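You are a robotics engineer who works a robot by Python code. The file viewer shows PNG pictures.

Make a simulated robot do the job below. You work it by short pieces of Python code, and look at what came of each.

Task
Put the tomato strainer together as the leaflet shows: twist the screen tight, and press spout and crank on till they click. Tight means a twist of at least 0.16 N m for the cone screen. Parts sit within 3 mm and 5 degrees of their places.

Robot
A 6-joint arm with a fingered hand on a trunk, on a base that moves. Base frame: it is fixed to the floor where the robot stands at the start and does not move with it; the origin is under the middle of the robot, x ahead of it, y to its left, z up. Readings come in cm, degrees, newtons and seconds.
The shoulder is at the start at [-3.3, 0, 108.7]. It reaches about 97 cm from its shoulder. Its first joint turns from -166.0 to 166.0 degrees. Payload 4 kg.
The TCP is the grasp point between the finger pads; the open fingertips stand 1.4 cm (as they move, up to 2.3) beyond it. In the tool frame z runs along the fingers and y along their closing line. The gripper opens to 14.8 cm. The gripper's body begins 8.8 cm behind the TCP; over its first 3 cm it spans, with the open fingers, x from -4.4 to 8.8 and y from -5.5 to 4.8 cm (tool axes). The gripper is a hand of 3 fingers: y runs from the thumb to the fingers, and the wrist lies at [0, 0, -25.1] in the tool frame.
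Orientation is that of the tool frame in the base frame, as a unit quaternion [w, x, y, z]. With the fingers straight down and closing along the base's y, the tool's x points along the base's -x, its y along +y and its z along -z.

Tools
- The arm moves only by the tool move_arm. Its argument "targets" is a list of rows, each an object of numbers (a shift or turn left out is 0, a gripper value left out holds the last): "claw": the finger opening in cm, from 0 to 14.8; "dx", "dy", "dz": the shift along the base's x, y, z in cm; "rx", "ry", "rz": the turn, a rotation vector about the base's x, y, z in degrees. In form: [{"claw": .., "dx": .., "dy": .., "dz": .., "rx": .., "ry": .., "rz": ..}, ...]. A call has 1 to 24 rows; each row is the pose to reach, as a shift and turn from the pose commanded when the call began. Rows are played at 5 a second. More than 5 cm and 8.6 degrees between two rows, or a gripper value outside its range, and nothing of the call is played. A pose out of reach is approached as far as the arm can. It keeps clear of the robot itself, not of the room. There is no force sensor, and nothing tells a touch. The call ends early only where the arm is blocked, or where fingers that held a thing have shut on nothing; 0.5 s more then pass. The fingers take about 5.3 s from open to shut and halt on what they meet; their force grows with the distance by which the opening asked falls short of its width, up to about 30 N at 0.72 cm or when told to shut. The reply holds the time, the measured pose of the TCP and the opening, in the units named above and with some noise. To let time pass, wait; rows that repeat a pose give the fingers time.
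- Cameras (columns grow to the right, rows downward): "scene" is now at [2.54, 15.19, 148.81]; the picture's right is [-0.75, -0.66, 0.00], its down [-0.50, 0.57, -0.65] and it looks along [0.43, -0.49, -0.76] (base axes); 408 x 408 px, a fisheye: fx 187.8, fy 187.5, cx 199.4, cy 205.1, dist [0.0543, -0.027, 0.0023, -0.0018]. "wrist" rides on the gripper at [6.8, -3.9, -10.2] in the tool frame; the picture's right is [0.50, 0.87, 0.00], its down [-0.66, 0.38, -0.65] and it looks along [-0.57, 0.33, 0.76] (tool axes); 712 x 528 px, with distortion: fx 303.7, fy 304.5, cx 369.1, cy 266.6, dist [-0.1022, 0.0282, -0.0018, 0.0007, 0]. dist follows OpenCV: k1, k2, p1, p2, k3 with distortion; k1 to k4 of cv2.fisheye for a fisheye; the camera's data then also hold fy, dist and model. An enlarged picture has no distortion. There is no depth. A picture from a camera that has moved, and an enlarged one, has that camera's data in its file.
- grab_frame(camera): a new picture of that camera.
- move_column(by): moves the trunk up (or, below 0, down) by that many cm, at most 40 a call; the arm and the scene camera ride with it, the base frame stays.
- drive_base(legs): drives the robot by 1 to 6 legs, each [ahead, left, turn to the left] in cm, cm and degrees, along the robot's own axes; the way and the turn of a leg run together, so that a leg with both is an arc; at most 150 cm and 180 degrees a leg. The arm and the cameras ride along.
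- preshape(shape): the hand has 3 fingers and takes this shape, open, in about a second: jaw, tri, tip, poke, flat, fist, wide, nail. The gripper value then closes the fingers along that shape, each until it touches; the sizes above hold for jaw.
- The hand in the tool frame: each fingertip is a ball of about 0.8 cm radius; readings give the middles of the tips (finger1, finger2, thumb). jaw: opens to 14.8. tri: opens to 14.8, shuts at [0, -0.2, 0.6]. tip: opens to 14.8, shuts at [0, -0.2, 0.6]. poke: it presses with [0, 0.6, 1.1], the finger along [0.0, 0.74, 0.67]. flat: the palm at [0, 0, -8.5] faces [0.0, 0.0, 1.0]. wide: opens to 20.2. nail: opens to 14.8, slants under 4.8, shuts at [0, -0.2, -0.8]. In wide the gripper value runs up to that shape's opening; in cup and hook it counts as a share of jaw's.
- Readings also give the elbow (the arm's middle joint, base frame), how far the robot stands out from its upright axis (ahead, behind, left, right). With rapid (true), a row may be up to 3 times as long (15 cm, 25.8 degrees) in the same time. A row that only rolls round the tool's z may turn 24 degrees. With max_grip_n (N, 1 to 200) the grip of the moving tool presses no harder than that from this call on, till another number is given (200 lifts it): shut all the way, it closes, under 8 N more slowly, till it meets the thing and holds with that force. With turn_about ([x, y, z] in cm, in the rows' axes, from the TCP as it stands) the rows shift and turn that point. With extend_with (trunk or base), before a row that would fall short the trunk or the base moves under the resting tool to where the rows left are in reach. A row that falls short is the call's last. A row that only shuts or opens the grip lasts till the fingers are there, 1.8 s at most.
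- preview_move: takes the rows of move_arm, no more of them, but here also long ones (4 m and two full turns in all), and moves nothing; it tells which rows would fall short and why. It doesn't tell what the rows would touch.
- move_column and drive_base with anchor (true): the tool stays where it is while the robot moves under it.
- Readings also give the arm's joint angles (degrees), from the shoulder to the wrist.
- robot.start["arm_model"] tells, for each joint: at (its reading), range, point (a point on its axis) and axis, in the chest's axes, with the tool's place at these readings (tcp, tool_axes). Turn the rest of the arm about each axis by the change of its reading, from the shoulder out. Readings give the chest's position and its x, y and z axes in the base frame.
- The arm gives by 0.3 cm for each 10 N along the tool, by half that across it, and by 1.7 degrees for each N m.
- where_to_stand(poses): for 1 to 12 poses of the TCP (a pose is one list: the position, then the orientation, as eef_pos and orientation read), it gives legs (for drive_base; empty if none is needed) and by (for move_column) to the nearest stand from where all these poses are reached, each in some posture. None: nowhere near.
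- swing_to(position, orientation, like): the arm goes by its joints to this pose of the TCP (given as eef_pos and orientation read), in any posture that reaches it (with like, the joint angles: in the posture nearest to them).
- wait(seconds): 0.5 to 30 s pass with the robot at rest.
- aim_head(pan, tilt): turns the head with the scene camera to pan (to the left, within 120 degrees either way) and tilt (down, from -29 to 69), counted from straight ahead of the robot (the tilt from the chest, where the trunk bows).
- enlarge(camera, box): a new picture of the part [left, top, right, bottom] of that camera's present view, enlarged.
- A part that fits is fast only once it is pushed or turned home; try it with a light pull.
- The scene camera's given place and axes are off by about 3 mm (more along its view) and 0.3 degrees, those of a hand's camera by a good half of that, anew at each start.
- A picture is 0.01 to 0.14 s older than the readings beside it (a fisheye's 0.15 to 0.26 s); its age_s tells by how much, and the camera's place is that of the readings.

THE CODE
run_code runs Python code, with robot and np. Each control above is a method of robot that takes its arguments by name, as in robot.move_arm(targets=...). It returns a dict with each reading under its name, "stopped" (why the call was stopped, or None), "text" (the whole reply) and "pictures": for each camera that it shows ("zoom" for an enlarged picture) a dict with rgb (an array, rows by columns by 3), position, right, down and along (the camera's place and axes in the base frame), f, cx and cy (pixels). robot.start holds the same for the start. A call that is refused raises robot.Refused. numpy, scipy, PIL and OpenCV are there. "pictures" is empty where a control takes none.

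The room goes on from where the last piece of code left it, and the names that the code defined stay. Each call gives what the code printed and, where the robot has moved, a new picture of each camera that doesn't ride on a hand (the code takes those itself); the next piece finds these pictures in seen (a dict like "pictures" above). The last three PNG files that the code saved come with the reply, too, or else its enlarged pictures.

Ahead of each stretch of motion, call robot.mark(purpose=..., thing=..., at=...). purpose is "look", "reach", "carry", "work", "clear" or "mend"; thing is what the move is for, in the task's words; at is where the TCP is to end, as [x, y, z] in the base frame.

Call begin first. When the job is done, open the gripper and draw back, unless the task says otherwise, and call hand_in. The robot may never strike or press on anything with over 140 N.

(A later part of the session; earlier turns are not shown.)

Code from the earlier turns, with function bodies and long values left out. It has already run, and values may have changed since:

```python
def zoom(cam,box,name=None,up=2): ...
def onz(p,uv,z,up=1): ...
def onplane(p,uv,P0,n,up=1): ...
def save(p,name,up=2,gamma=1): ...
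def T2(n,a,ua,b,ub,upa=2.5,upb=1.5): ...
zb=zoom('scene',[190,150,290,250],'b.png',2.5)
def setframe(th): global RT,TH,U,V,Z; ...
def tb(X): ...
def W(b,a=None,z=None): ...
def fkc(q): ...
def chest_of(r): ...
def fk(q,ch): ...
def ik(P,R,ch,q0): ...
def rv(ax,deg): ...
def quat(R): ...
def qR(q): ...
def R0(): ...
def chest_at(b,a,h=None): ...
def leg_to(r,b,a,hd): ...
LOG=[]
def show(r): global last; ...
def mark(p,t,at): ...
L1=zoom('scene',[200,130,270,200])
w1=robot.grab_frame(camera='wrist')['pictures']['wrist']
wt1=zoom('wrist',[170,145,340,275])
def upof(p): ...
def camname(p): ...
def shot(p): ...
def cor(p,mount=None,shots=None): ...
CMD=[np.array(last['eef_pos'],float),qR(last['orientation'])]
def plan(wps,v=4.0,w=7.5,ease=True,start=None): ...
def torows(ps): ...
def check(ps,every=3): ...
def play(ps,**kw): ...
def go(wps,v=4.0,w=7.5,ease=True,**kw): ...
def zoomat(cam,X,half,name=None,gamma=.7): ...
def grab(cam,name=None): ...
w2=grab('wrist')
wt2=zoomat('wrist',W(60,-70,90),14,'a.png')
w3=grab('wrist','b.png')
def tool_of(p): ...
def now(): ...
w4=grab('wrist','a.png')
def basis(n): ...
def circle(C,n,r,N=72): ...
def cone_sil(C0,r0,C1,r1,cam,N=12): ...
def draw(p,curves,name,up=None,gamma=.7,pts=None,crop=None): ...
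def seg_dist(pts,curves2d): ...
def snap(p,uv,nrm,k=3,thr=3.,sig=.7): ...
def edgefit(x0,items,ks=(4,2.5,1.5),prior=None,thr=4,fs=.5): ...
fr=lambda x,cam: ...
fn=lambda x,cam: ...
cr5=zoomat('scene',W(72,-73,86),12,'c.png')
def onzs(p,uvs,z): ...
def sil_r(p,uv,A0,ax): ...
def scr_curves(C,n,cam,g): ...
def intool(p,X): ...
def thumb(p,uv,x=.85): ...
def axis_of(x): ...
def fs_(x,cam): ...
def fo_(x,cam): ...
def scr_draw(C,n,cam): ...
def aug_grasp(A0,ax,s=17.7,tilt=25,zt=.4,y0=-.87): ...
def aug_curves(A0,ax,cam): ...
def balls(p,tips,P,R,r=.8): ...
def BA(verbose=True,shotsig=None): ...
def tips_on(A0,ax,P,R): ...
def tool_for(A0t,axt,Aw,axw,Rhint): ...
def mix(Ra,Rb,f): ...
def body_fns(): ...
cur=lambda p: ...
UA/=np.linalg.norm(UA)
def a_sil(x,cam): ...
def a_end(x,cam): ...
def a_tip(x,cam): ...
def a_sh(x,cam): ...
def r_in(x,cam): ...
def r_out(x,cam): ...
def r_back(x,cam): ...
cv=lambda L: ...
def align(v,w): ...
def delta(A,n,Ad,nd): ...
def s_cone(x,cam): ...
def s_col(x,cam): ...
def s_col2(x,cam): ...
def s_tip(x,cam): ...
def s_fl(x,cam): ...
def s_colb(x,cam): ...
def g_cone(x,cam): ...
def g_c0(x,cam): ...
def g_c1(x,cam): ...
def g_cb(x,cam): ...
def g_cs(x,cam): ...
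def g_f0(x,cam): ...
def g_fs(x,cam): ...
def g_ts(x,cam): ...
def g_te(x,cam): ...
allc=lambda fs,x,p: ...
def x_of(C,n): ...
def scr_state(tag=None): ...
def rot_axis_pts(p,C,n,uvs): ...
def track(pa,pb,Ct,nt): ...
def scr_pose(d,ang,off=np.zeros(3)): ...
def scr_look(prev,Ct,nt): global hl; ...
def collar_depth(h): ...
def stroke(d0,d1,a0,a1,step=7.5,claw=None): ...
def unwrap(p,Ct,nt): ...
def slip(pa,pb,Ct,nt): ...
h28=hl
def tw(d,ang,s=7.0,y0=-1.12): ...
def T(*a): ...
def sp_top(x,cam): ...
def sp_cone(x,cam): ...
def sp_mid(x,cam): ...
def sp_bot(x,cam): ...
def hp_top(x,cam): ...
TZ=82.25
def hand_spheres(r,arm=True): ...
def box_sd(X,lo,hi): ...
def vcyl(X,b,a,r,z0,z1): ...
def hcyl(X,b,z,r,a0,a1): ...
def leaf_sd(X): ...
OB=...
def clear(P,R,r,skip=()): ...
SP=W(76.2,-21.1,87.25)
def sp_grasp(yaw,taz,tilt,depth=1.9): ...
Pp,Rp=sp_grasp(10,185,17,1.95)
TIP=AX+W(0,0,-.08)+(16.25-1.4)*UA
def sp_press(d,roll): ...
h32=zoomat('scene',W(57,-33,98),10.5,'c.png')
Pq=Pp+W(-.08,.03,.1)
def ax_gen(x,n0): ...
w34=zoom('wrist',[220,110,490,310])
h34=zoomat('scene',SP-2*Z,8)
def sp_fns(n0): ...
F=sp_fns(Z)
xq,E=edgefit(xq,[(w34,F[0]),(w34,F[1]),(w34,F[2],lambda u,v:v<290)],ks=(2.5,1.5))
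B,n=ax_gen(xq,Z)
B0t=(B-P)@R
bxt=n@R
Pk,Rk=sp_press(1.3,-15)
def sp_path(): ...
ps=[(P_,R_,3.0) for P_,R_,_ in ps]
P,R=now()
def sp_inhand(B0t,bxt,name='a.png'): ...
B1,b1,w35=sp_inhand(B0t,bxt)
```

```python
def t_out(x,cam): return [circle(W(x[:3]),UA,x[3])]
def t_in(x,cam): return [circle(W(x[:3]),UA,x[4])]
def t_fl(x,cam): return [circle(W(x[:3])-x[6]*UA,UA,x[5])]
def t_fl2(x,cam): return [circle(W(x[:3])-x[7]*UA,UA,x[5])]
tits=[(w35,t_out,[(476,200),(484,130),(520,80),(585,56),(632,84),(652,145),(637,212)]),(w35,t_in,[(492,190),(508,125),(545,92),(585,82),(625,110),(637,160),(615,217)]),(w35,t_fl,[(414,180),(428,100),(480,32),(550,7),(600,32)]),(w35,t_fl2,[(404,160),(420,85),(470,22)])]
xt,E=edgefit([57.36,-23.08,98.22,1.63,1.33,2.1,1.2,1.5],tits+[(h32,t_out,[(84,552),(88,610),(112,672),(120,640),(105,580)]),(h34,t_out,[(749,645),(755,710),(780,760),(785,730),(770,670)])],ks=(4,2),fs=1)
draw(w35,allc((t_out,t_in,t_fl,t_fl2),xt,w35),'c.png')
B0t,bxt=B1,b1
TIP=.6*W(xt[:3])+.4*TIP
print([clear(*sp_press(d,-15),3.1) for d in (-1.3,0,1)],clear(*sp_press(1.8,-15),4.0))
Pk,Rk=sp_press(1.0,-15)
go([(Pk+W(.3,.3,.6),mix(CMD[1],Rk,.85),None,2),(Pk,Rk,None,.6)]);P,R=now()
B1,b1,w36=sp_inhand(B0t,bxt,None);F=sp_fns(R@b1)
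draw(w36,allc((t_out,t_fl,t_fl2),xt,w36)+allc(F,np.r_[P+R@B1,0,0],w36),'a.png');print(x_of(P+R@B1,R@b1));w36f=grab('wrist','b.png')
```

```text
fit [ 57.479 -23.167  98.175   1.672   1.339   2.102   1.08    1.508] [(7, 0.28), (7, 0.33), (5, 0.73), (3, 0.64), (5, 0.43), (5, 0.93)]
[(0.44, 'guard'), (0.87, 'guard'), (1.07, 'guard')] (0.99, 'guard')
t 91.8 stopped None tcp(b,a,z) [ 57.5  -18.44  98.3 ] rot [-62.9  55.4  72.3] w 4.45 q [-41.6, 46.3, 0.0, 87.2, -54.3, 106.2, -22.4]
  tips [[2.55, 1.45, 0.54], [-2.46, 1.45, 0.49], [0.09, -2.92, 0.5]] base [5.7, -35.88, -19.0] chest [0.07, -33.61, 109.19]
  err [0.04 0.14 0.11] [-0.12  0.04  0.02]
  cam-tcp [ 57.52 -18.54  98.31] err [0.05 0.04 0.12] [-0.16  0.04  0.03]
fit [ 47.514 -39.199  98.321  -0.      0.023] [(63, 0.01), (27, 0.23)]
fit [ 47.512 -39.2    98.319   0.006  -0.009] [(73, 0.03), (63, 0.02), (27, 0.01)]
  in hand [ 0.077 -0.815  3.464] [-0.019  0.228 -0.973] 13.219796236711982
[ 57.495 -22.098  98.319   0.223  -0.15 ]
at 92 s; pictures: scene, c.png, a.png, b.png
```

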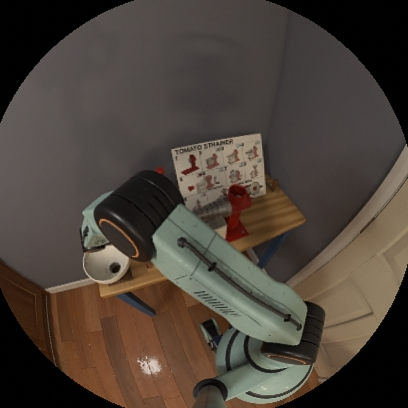

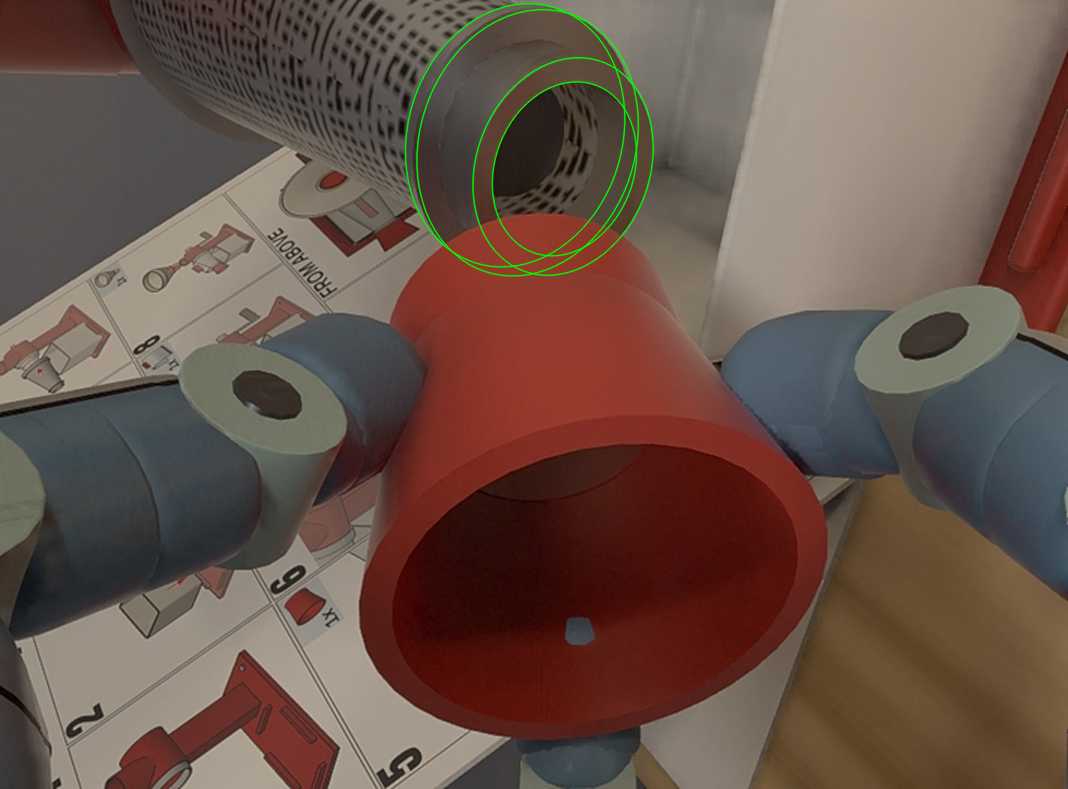

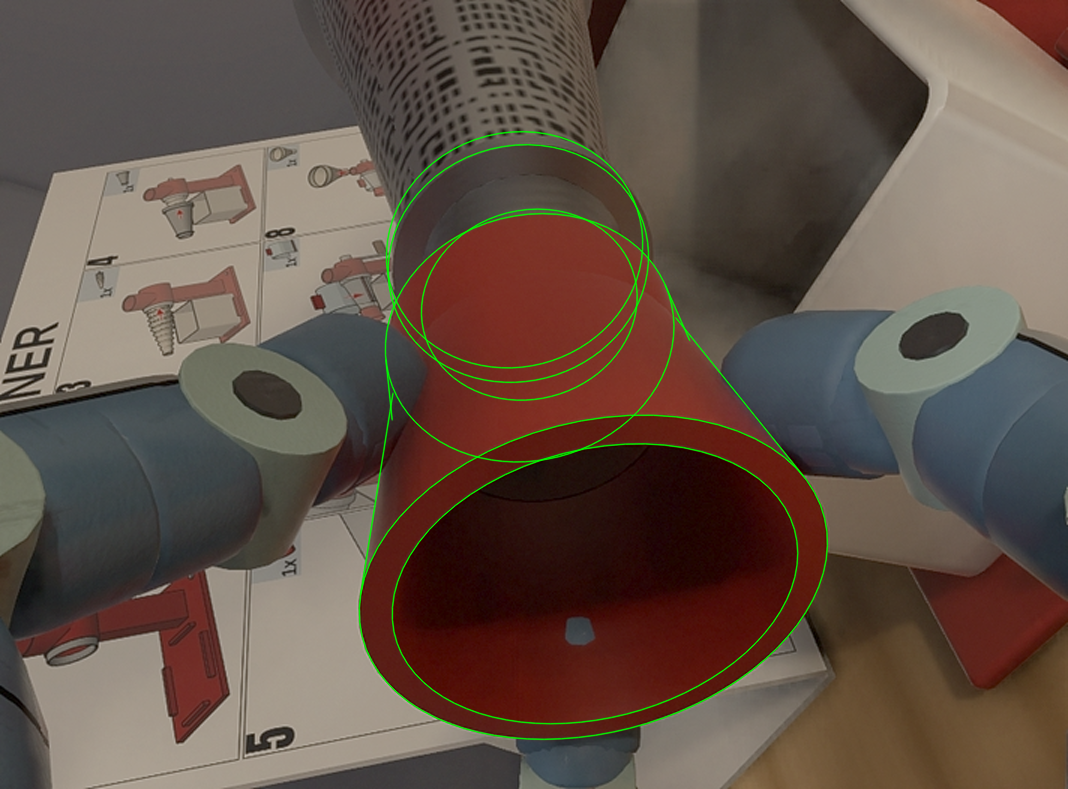

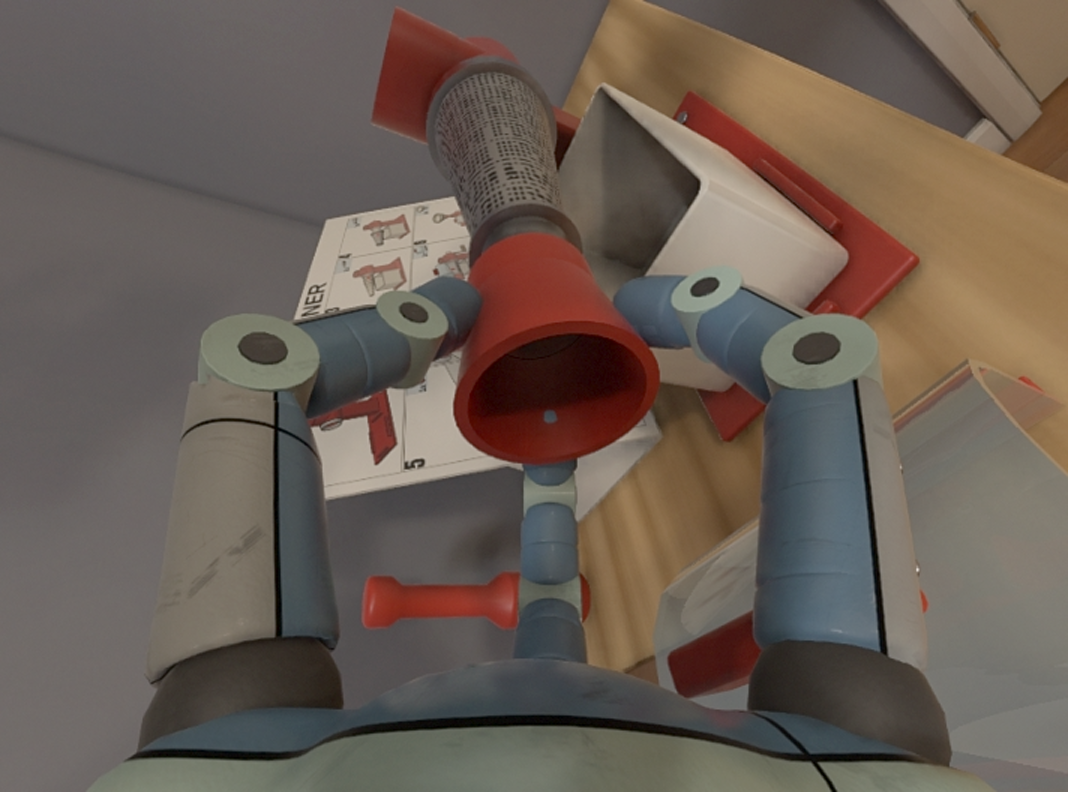

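```python
OFF=W(0,0,-.14)
def spp(d,c=None): P_,R_=sp_press(d,-15);return (P_+OFF,R_,c)
def sp_state():
    P,R=now();B1,b1,w=sp_inhand(B0t,bxt,None);F=sp_fns(R@b1)
    draw(w,allc((t_fl2,),xt,w)+allc(F[:1],np.r_[P+R@B1,0,0],w),'a.png');xx=x_of(P+R@B1,R@b1);print('  spout',xx.round(2),'depth',round(xx[1]-xt[1],2));return w
mark('work','spout',spp(-1.2)[0])
play([spp(d) for d in (.7,.35,.05,-.25,-.5,-.75,-1.0)]);w37=sp_state()
```

```text
t 93.7 stopped None tcp(b,a,z) [ 57.46 -20.48  98.01] rot [-62.9  55.4  72.2] w 4.52 q [-40.0, 45.0, 0.0, 90.4, -55.2, 104.1, -21.4]
  tips [[2.55, 1.45, 0.54], [-2.39, 1.58, 0.48], [-0.04, -2.78, 0.43]] base [5.7, -35.88, -19.0] chest [0.07, -33.59, 109.19]
  err [ 0.    0.1  -0.04] [-0.11 -0.03 -0.07]
  cam-tcp [ 57.5  -20.62  98.01] err [ 0.05 -0.05 -0.04] [-0.05  0.05 -0.01]
fit [ 46.782 -41.067  98.106   0.22    1.472] [(66, 0.56), (28, 0.54)]
fit [ 46.829 -41.125  98.013  -0.098   0.734] [(72, 0.11), (67, 0.09), (27, 0.28)]
  in hand [ 0.096 -0.806  3.421] [-0.016  0.24  -0.971] 13.936011099740748
  spout [ 57.46 -24.14  98.01   0.16  -0.78] depth -0.97
at 94 s; pictures: scene, a.png
```

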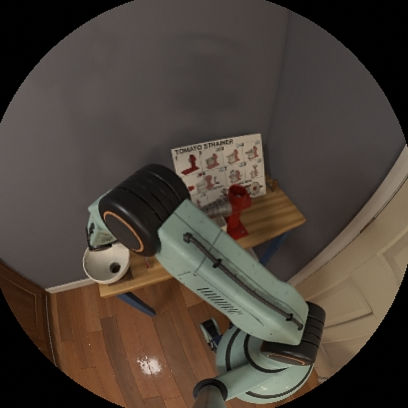

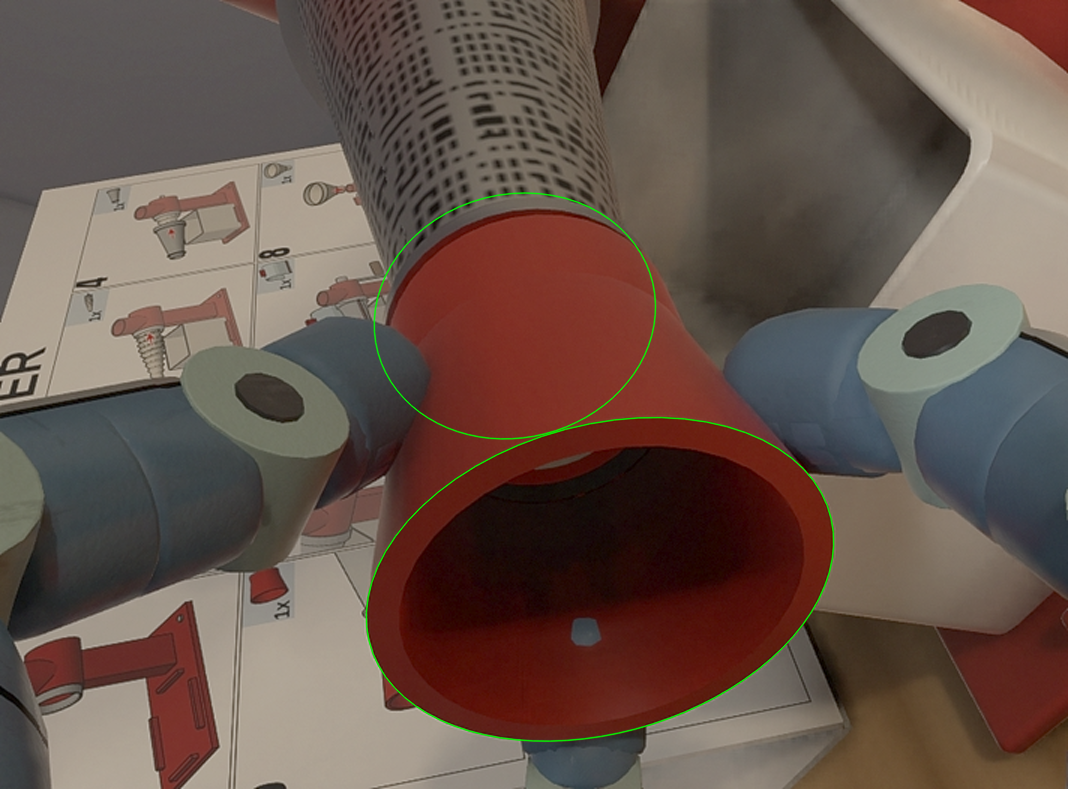

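```python
g0=zoom('wrist',[295,120,415,209]);save(g0,'b.png',1.5,.6)
OFF=W(0,0,-.07)
play([spp(d) for d in (-1.25,-1.5,-1.75,-1.95)]);w38=sp_state()
g1=zoom('wrist',[295,120,415,209]);save(g1,'c.png',1.5,.6)
```

```text
t 94.7 stopped None tcp(b,a,z) [ 57.48 -20.79  98.12] rot [-62.7  55.2  72.5] w 4.56 q [-39.7, 44.3, 0.0, 91.3, -55.3, 103.6, -21.5]
  tips [[2.51, 1.5, 0.5], [-2.39, 1.58, 0.48], [-0.08, -2.63, 0.43]] base [5.7, -35.86, -19.0] chest [0.08, -33.27, 109.12]
  err [0.02 0.74 0.  ] [0.19 0.09 0.04]
  cam-tcp [ 57.41 -20.79  98.17] err [-0.04  0.74  0.05] [0.12 0.13 0.11]
fit [ 46.726 -41.151  98.077   0.133   0.289] [(68, 0.07), (26, 0.25)]
fit [ 46.725 -41.15   98.076   0.123   0.266] [(73, 0.02), (68, 0.02), (26, 0.22)]
  in hand [ 0.106 -0.696  3.34 ] [-0.021  0.233 -0.972] 13.511073890672488
  spout [ 57.37 -24.2   98.08   0.27  -0.14] depth -1.03
at 95 s; pictures: scene, b.png, a.png, c.png
```

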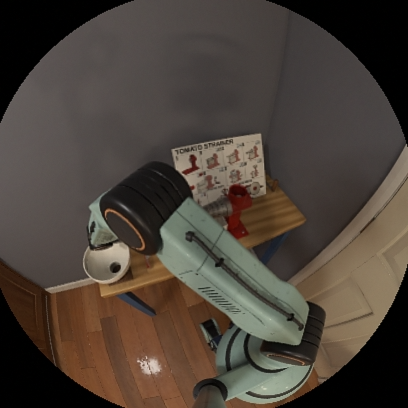

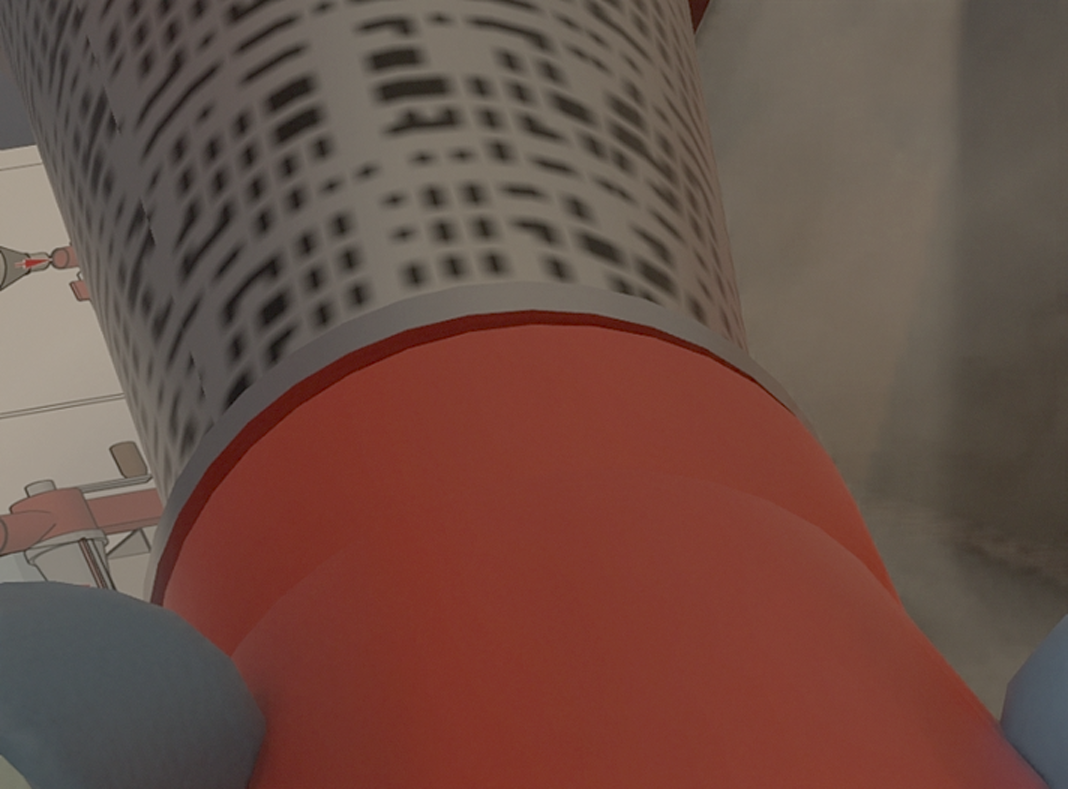

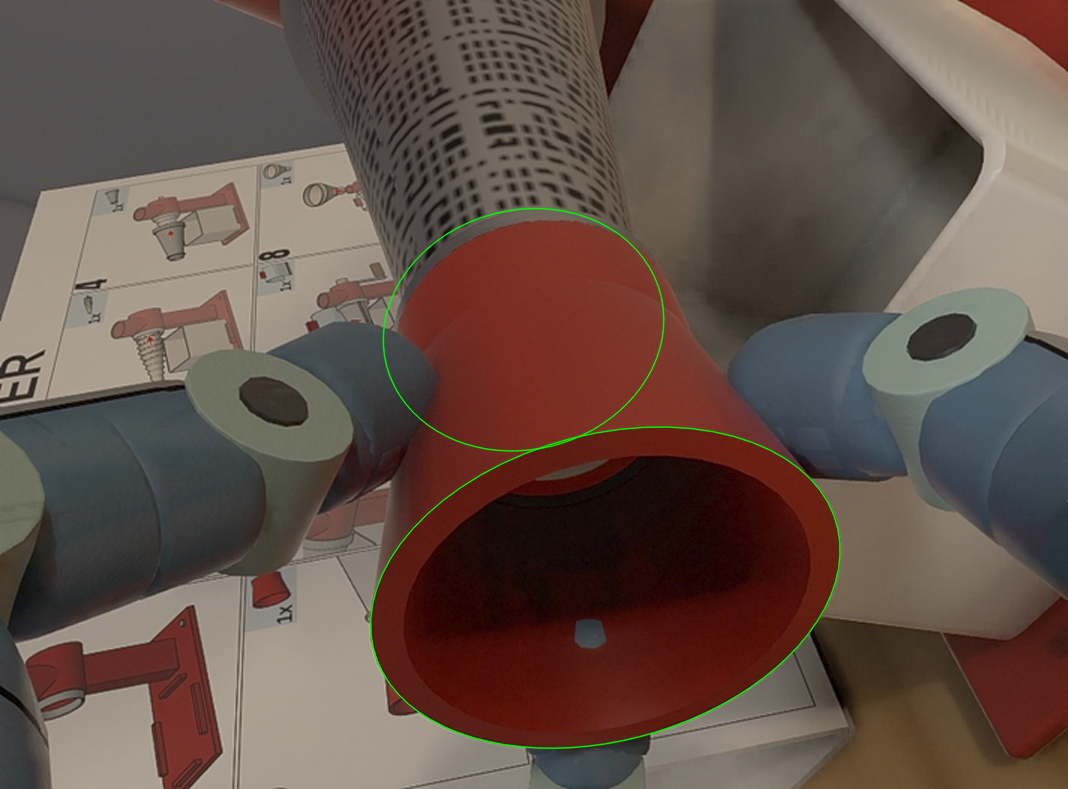

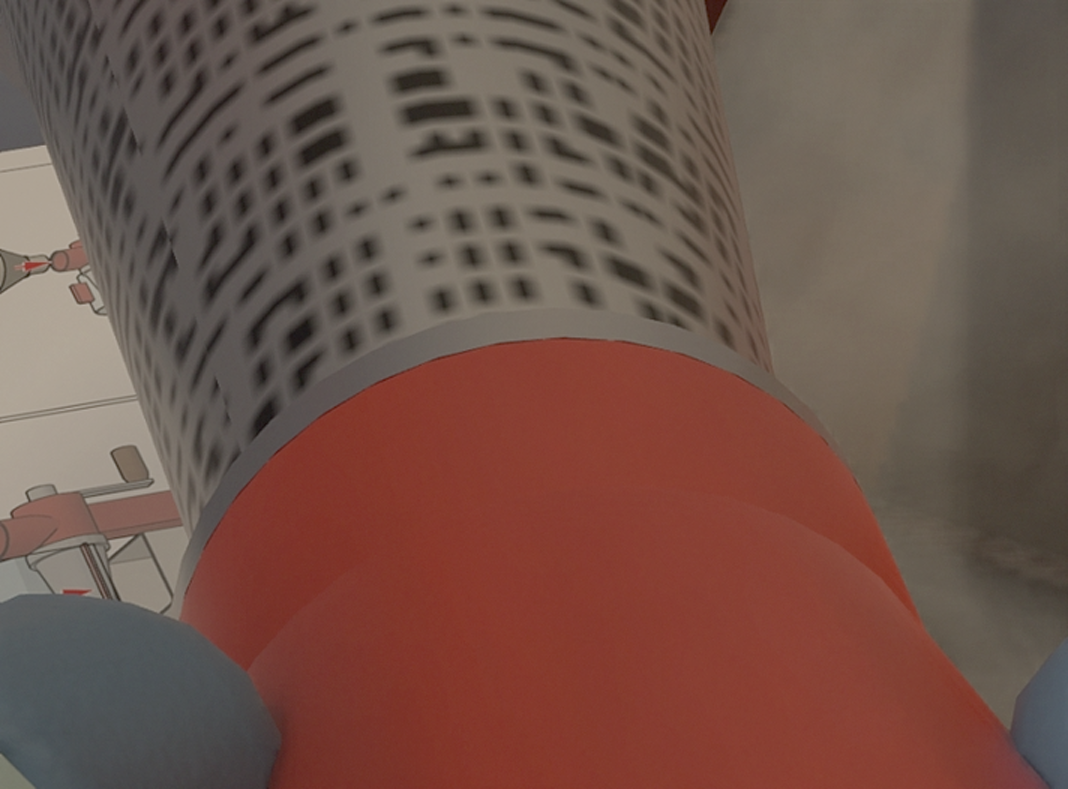

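```python
play([spp(d) for d in (-1.5,-1.1,-.8)]);w39=sp_state()
g2=zoom('wrist',[295,120,415,209]);save(g2,'c.png',1.5,.6)
```

```text
t 95.5 stopped None tcp(b,a,z) [ 57.44 -20.57  98.09] rot [-62.6  55.4  72.3] w 4.52 q [-40.0, 44.9, 0.0, 90.3, -55.0, 104.2, -21.7]
  tips [[2.47, 1.44, 0.54], [-2.39, 1.58, 0.48], [-0.03, -2.77, 0.5]] base [5.69, -35.9, -19.1] chest [-0.08, -33.63, 109.15]
  err [-0.01 -0.19 -0.03] [ 0.13  0.1  -0.14]
  cam-tcp [ 57.49 -20.75  98.1 ] err [ 0.04 -0.37 -0.02] [ 0.04  0.1  -0.2 ]
fit [ 46.754 -41.23   98.046  -0.01    0.276] [(67, 0.17), (27, 0.23)]
fit [ 46.752 -41.231  98.043   0.003   0.234] [(72, 0.02), (67, 0.02), (27, 0.21)]
  in hand [ 0.119 -0.757  3.435] [-0.019  0.232 -0.973] 13.458690491106163
  spout [ 57.42 -24.27  98.04   0.45  -0.19] depth -1.1
at 96 s; pictures: scene, a.png, c.png
```

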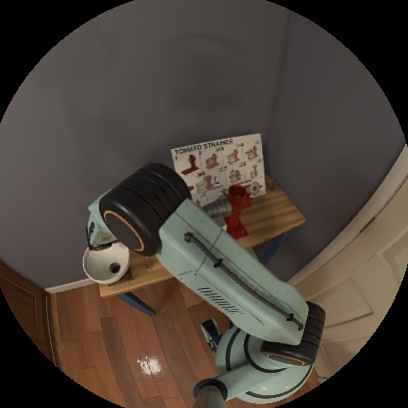

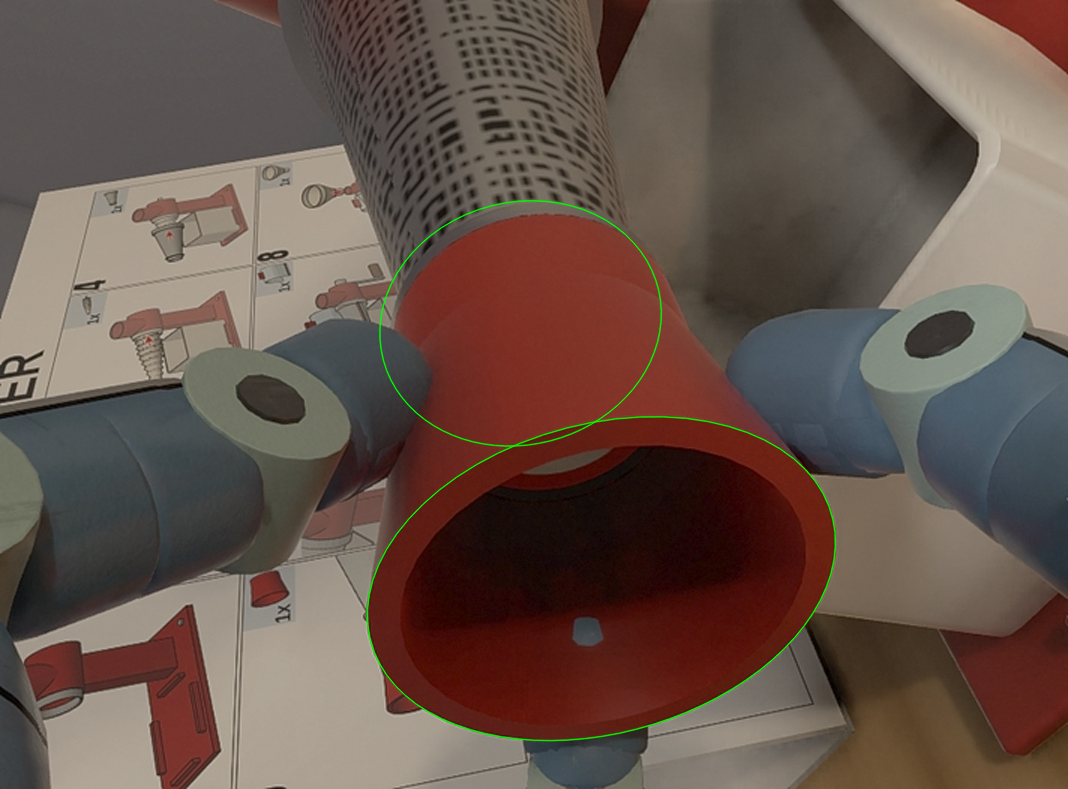

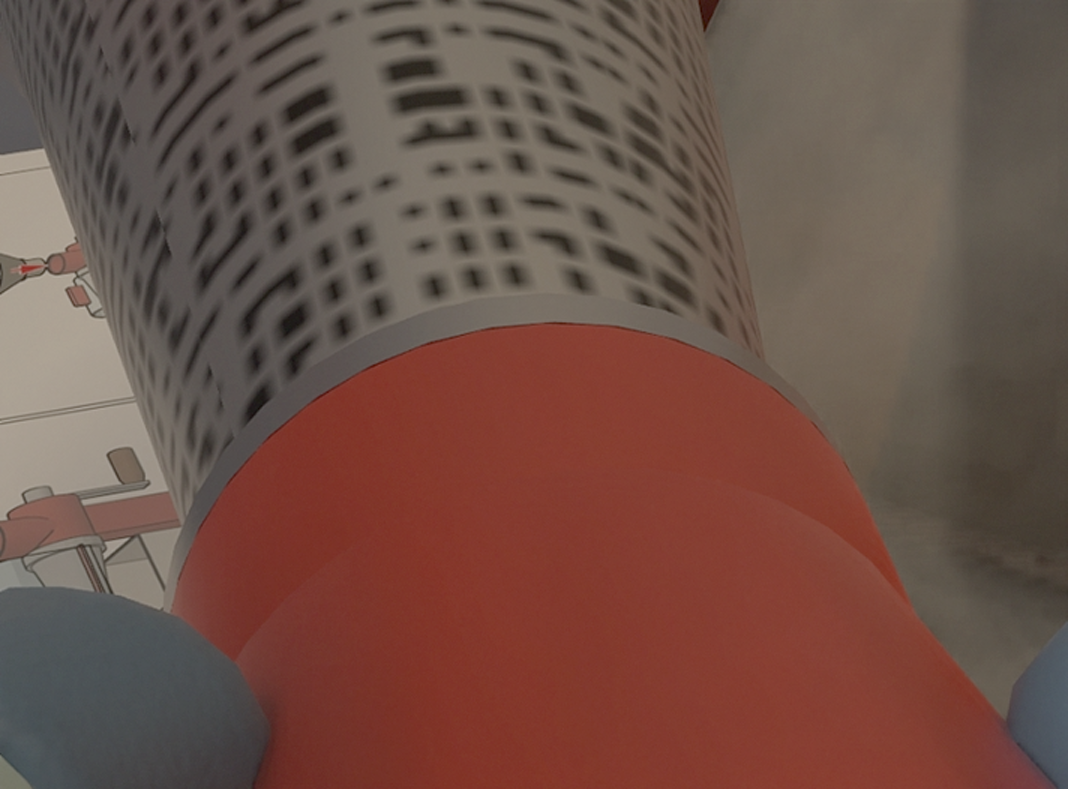

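```python
def c_hub(x,cam): return [circle(W(x[0],x[1],x[2]),Z,x[3])]
def c_hubs(x,cam): return cone_sil(W(x[0],x[1],TZ),x[3],W(x[0],x[1],x[2]),x[3],cam,4)
def c_hubb(x,cam): return [circle(W(x[0],x[1],TZ),Z,x[3])]
def c_han(x,cam): return cone_sil(W(x[4],x[5],TZ+.7),x[7],W(x[4],x[5],x[6]),x[7],cam,6)
def c_hant(x,cam): return [circle(W(x[4],x[5],x[6]-.2),Z,x[7]-.1)]
cits=[(wt2,c_hub,[(798,668),(812,686),(835,690),(862,677),(871,655),(848,635),(815,642)]),(wt1,c_hub,[(277,707),(290,732),(322,741),(350,724),(335,695),(300,685)]),
(wt2,c_hubs,[(786,648),(858,622)]),(wt1,c_hubs,[(297,665),(368,700)]),(wt2,c_hubb,[(825,595),(848,605)]),(wt1,c_hubb,[(312,648),(376,675)]),
(wt2,c_han,[(593,560),(610,630),(660,545),(683,610)]),(cr5,c_han,[(540,535),(512,620),(606,552),(562,640)]),(w4,c_han,[(870,52),(980,58),(830,133),(920,168)]),(w3,c_han,[(770,32),(810,35),(745,88),(785,101)]),
(wt2,c_hant,[(625,653),(648,659),(678,643)]),(cr5,c_hant,[(565,505),(590,504),(610,520)]),(w4,c_hant,[(1018,85),(1005,130),(960,172)]),(wt1,c_hant,[(282,597),(300,625),(335,632)])]
xc,E=edgefit([77.8,-74.5,85.3,1.35,67.7,-74.7,90,1.2],cits,ks=(4,2),fs=1)
print('arm',onzs(w4,[(797,100),(833,55),(872,2),(890,50),(928,2)],82.85),onzs(wt2,[(640,510),(806,603),(672,574),(782,630)],82.85))
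cf=(c_hub,c_hubs,c_hubb,c_han,c_hant)
draw(wt2,allc(cf,xc,wt2),'a.png');draw(w4,allc(cf,xc,w4),'b.png')
T((w36,(54,173)),(L1,(862,68)),(w37,(45,191)))
print('leaf right edge');print(onzs(w4,[(703,17)],TZ),onzs(w3,[(657,10)],TZ))
# wall: corner line and skirting
print([tb(onplane(cor(L1),uv,W(91.3,0,0),V,2.5)).round(1) for uv in [(985,0),(890,300)]],[tb(onplane(cor(w36f),uv,W(91.3,0,0),V,1.5)).round(1) for uv in [(0,132),(320,219)]])
print([tb(onplane(cor(w1),uv,W(91.3,0,0),V,1.5)).round(1) for uv in [(22,788),(125,650)]],[tb(onplane(cor(w2),uv,W(91.3,0,0),V,1.5)).round(1) for uv in [(790,500),(755,440)]])
save(zb,'c.png',2.5,.6)
print('skirting',[tb(onz(cor(zb),uv,0,2.5)).round(1) for uv in [(445,603),(745,930),(0,757),(385,583)]])
```

```text
fit [ 77.773 -74.501  85.286   1.3    68.554 -74.729  89.515   1.179] [(7, 0.41), (6, 0.51), (2, 0.5), (2, 0.27), (2, 3.45), (2, 2.44), (4, 0.66), (4, 0.68), (4, 0.91), (4, 1.04), (3, 0.44), (3, 0.66), (3, 0.5), (3, 4.28)]
arm [[ 67.6  -73.76  82.85]
 [ 69.2  -73.79  82.85]
 [ 70.79 -73.73  82.85]
 [ 70.34 -75.35  82.85]
 [ 71.72 -75.29  82.85]] [[ 68.95 -73.94  82.85]
 [ 76.8  -74.01  82.85]
 [ 71.67 -75.49  82.85]
 [ 76.9  -75.4   82.85]]
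[ 82.87 -69.89 108.61] [0.13, 0.04, 0.11]
leaf right edge
[[ 67.71 -69.46  82.25]] [[ 67.67 -69.21  82.25]]
[array([ 91.3, -82.5, 104.7]), array([ 91.3, -82.4,  92.2])] [array([ 91.3, -83.3, 149.2]), array([ 91.3, -85.1, 111. ])]
[array([ 91.3, -81.9, 128. ]), array([ 91.3, -81.7, 117.5])] [array([ 91.3, -80.4,  93. ]), array([ 91.3, -81.5,  82.3])]
skirting [array([ 83.9, -80.1,   0. ]), array([ 37.4, -80.2,   0. ]), array([ 90.3, -27.9,   0. ]), array([ 89.6, -76.1,   0. ])]
at 96 s; pictures: a.png, b.png, c.png
```

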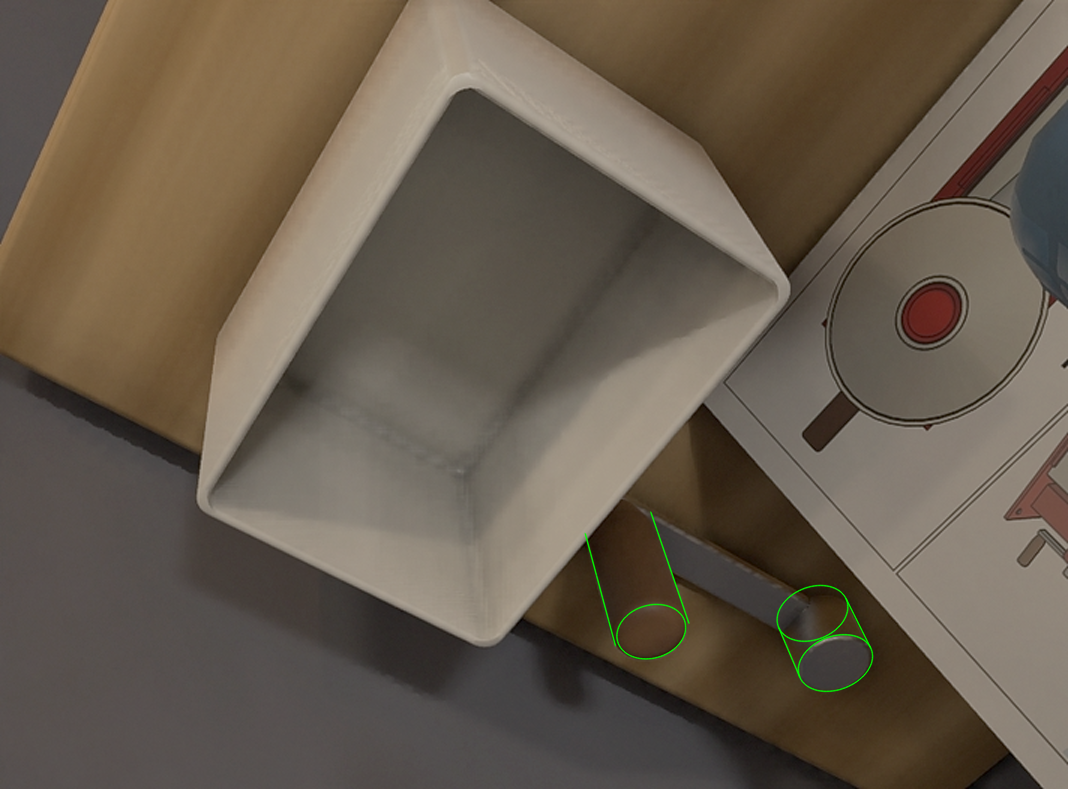

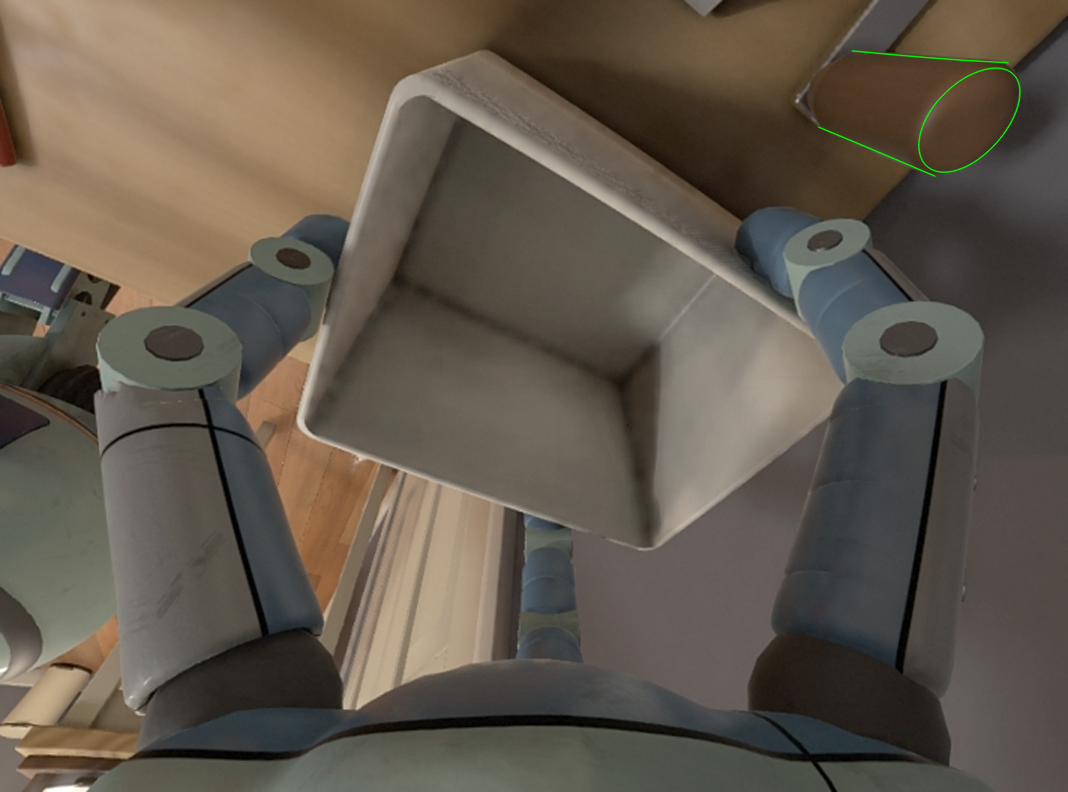

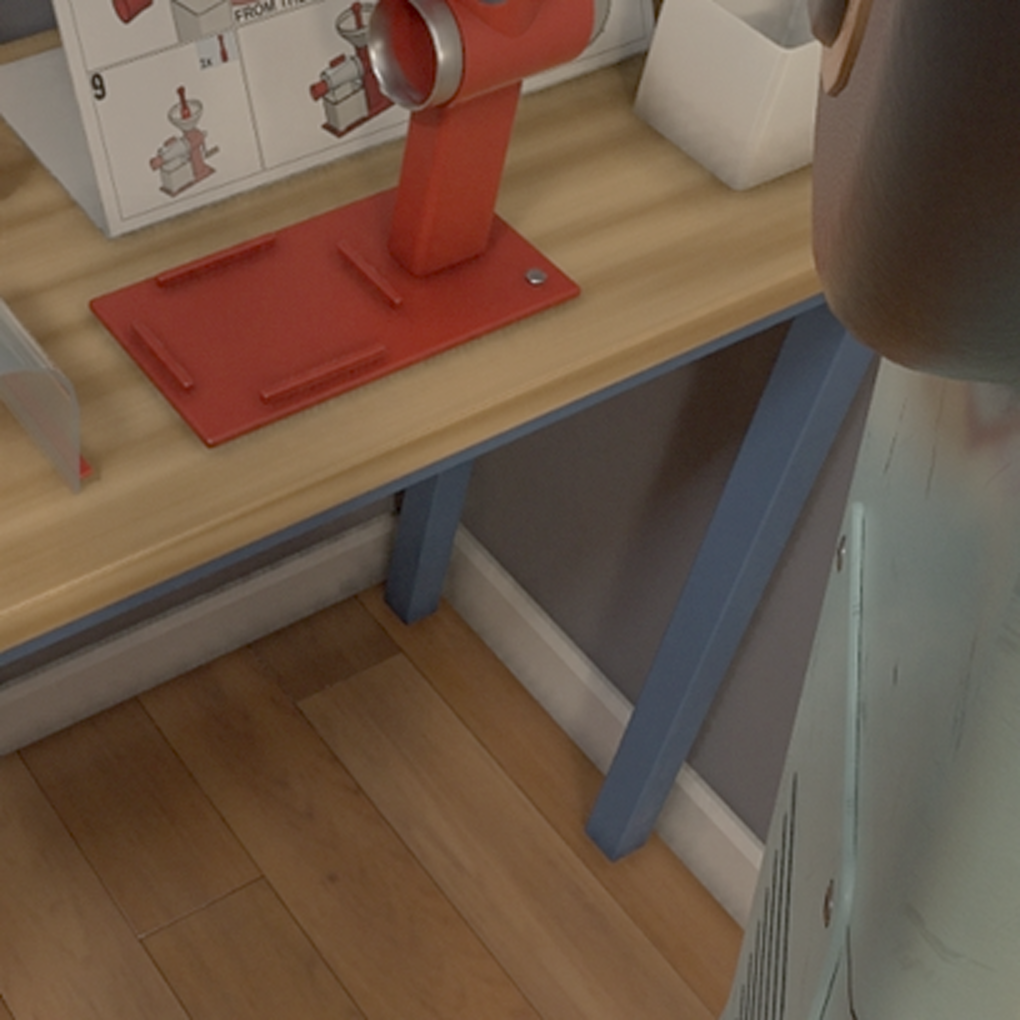

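```python
for l in LOG[-8:]+[LOG[i] for i in (3,4,9,10,19,25)]:
    P_,R_,pts=fk(l['joint angles'],chest_of(l));x,y,h=l['robot x, y, heading'];Rb=rv(Z,h)
    wr=np.array(l['eef_pos'])-25.1*qR(l['orientation'])[:,2];w_=(wr-[x,y,0])@Rb
    fa=pts[5]-pts[4];fa/=np.linalg.norm(fa);j6=np.cross(fa,R_[:,2]);j6/=np.linalg.norm(j6);so=l['stands out']
    print(l['t'],'beyond wrist: ahead',round(so[0]-w_[0],1),'left',round(so[2]-w_[1],1),'right',round(so[3]+w_[1],1),'fa',(fa@Rb).round(2),'j6',(j6@Rb).round(2),'z',(R_[:,2]@Rb).round(2))
P_,R_,pts=fk(last['joint angles'],chest_of(last));wr=CMD[0]-25.1*CMD[1][:,2]
hw=zoomat('scene',wr,14);fa=pts[5]-pts[4];j6=np.cross(fa,R_[:,2]);j6/=np.linalg.norm(j6)
draw(hw,[circle(wr+s*j6,j6,4.5) for s in (-5,5)],'a.png')
l=[l for l in LOG if abs(l['t']-72.7)<.06][0];P_,R_,pts=fk(l['joint angles'],chest_of(l));wr=np.array(l['eef_pos'])-25.1*qR(l['orientation'])[:,2];fa=pts[5]-pts[4];j6=np.cross(fa,R_[:,2]);j6/=np.linalg.norm(j6)
draw(h28,[circle(wr+s*j6,j6,4.5) for s in (-5,5)],'b.png');
```

```text
81.8 beyond wrist: ahead 7.9 left 35.3 right 26.2 fa [ 0.83 -0.   -0.56] j6 [0.01 1.   0.  ] z [ 0.12  0.   -0.99]
84.2 beyond wrist: ahead 11.6 left 24.5 right 37.0 fa [ 0.73  0.16 -0.66] j6 [-0.26  0.96 -0.05] z [ 0.29  0.03 -0.96]
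86.5 beyond wrist: ahead 11.0 left 24.5 right 37.0 fa [ 0.67  0.15 -0.72] j6 [-0.28  0.96 -0.05] z [ 0.29  0.03 -0.96]
90.2 beyond wrist: ahead 5.6 left 5.7 right 62.7 fa [ 0.6   0.54 -0.59] j6 [-0.8   0.35 -0.48] z [-0.06 -0.85 -0.52]
91.8 beyond wrist: ahead 7.4 left 4.4 right 64.6 fa [ 0.42  0.48 -0.77] j6 [-0.89  0.07 -0.45] z [ 0.04 -0.97 -0.22]
93.7 beyond wrist: ahead 7.4 left 4.5 right 62.5 fa [ 0.42  0.45 -0.79] j6 [-0.9   0.06 -0.44] z [ 0.04 -0.97 -0.22]
94.7 beyond wrist: ahead 7.4 left 4.5 right 62.2 fa [ 0.42  0.45 -0.79] j6 [-0.9   0.06 -0.44] z [ 0.04 -0.97 -0.23]
95.5 beyond wrist: ahead 7.4 left 4.5 right 62.5 fa [ 0.42  0.45 -0.79] j6 [-0.9   0.07 -0.44] z [ 0.04 -0.97 -0.23]
10.8 beyond wrist: ahead 9.3 left 71.8 right 6.0 fa [ 0.65 -0.63 -0.43] j6 [ 0.7   0.72 -0.  ] z [ 0. -0. -1.]
13.3 beyond wrist: ahead 9.3 left 71.9 right 6.2 fa [ 0.57 -0.56 -0.6 ] j6 [0.7  0.71 0.  ] z [ 0.  0. -1.]
25.9 beyond wrist: ahead 13.8 left 8.7 right 61.2 fa [ 0.76  0.5  -0.41] j6 [-0.63  0.72 -0.29] z [ 0.43  0.   -0.9 ]
29.2 beyond wrist: ahead 12.4 left 8.6 right 58.8 fa [ 0.81  0.47 -0.37] j6 [-0.56  0.81 -0.2 ] z [ 0.34  0.   -0.94]
45.1 beyond wrist: ahead 4.4 left 35.5 right 26.0 fa [ 0.86 -0.01 -0.51] j6 [ 0.  1. -0.] z [-0.14 -0.   -0.99]
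58.9 beyond wrist: ahead 5.6 left 32.2 right 29.3 fa [ 0.84  0.04 -0.53] j6 [-0.07  1.   -0.02] z [-0.67 -0.06 -0.74]
at 96 s; pictures: a.png, b.png
```

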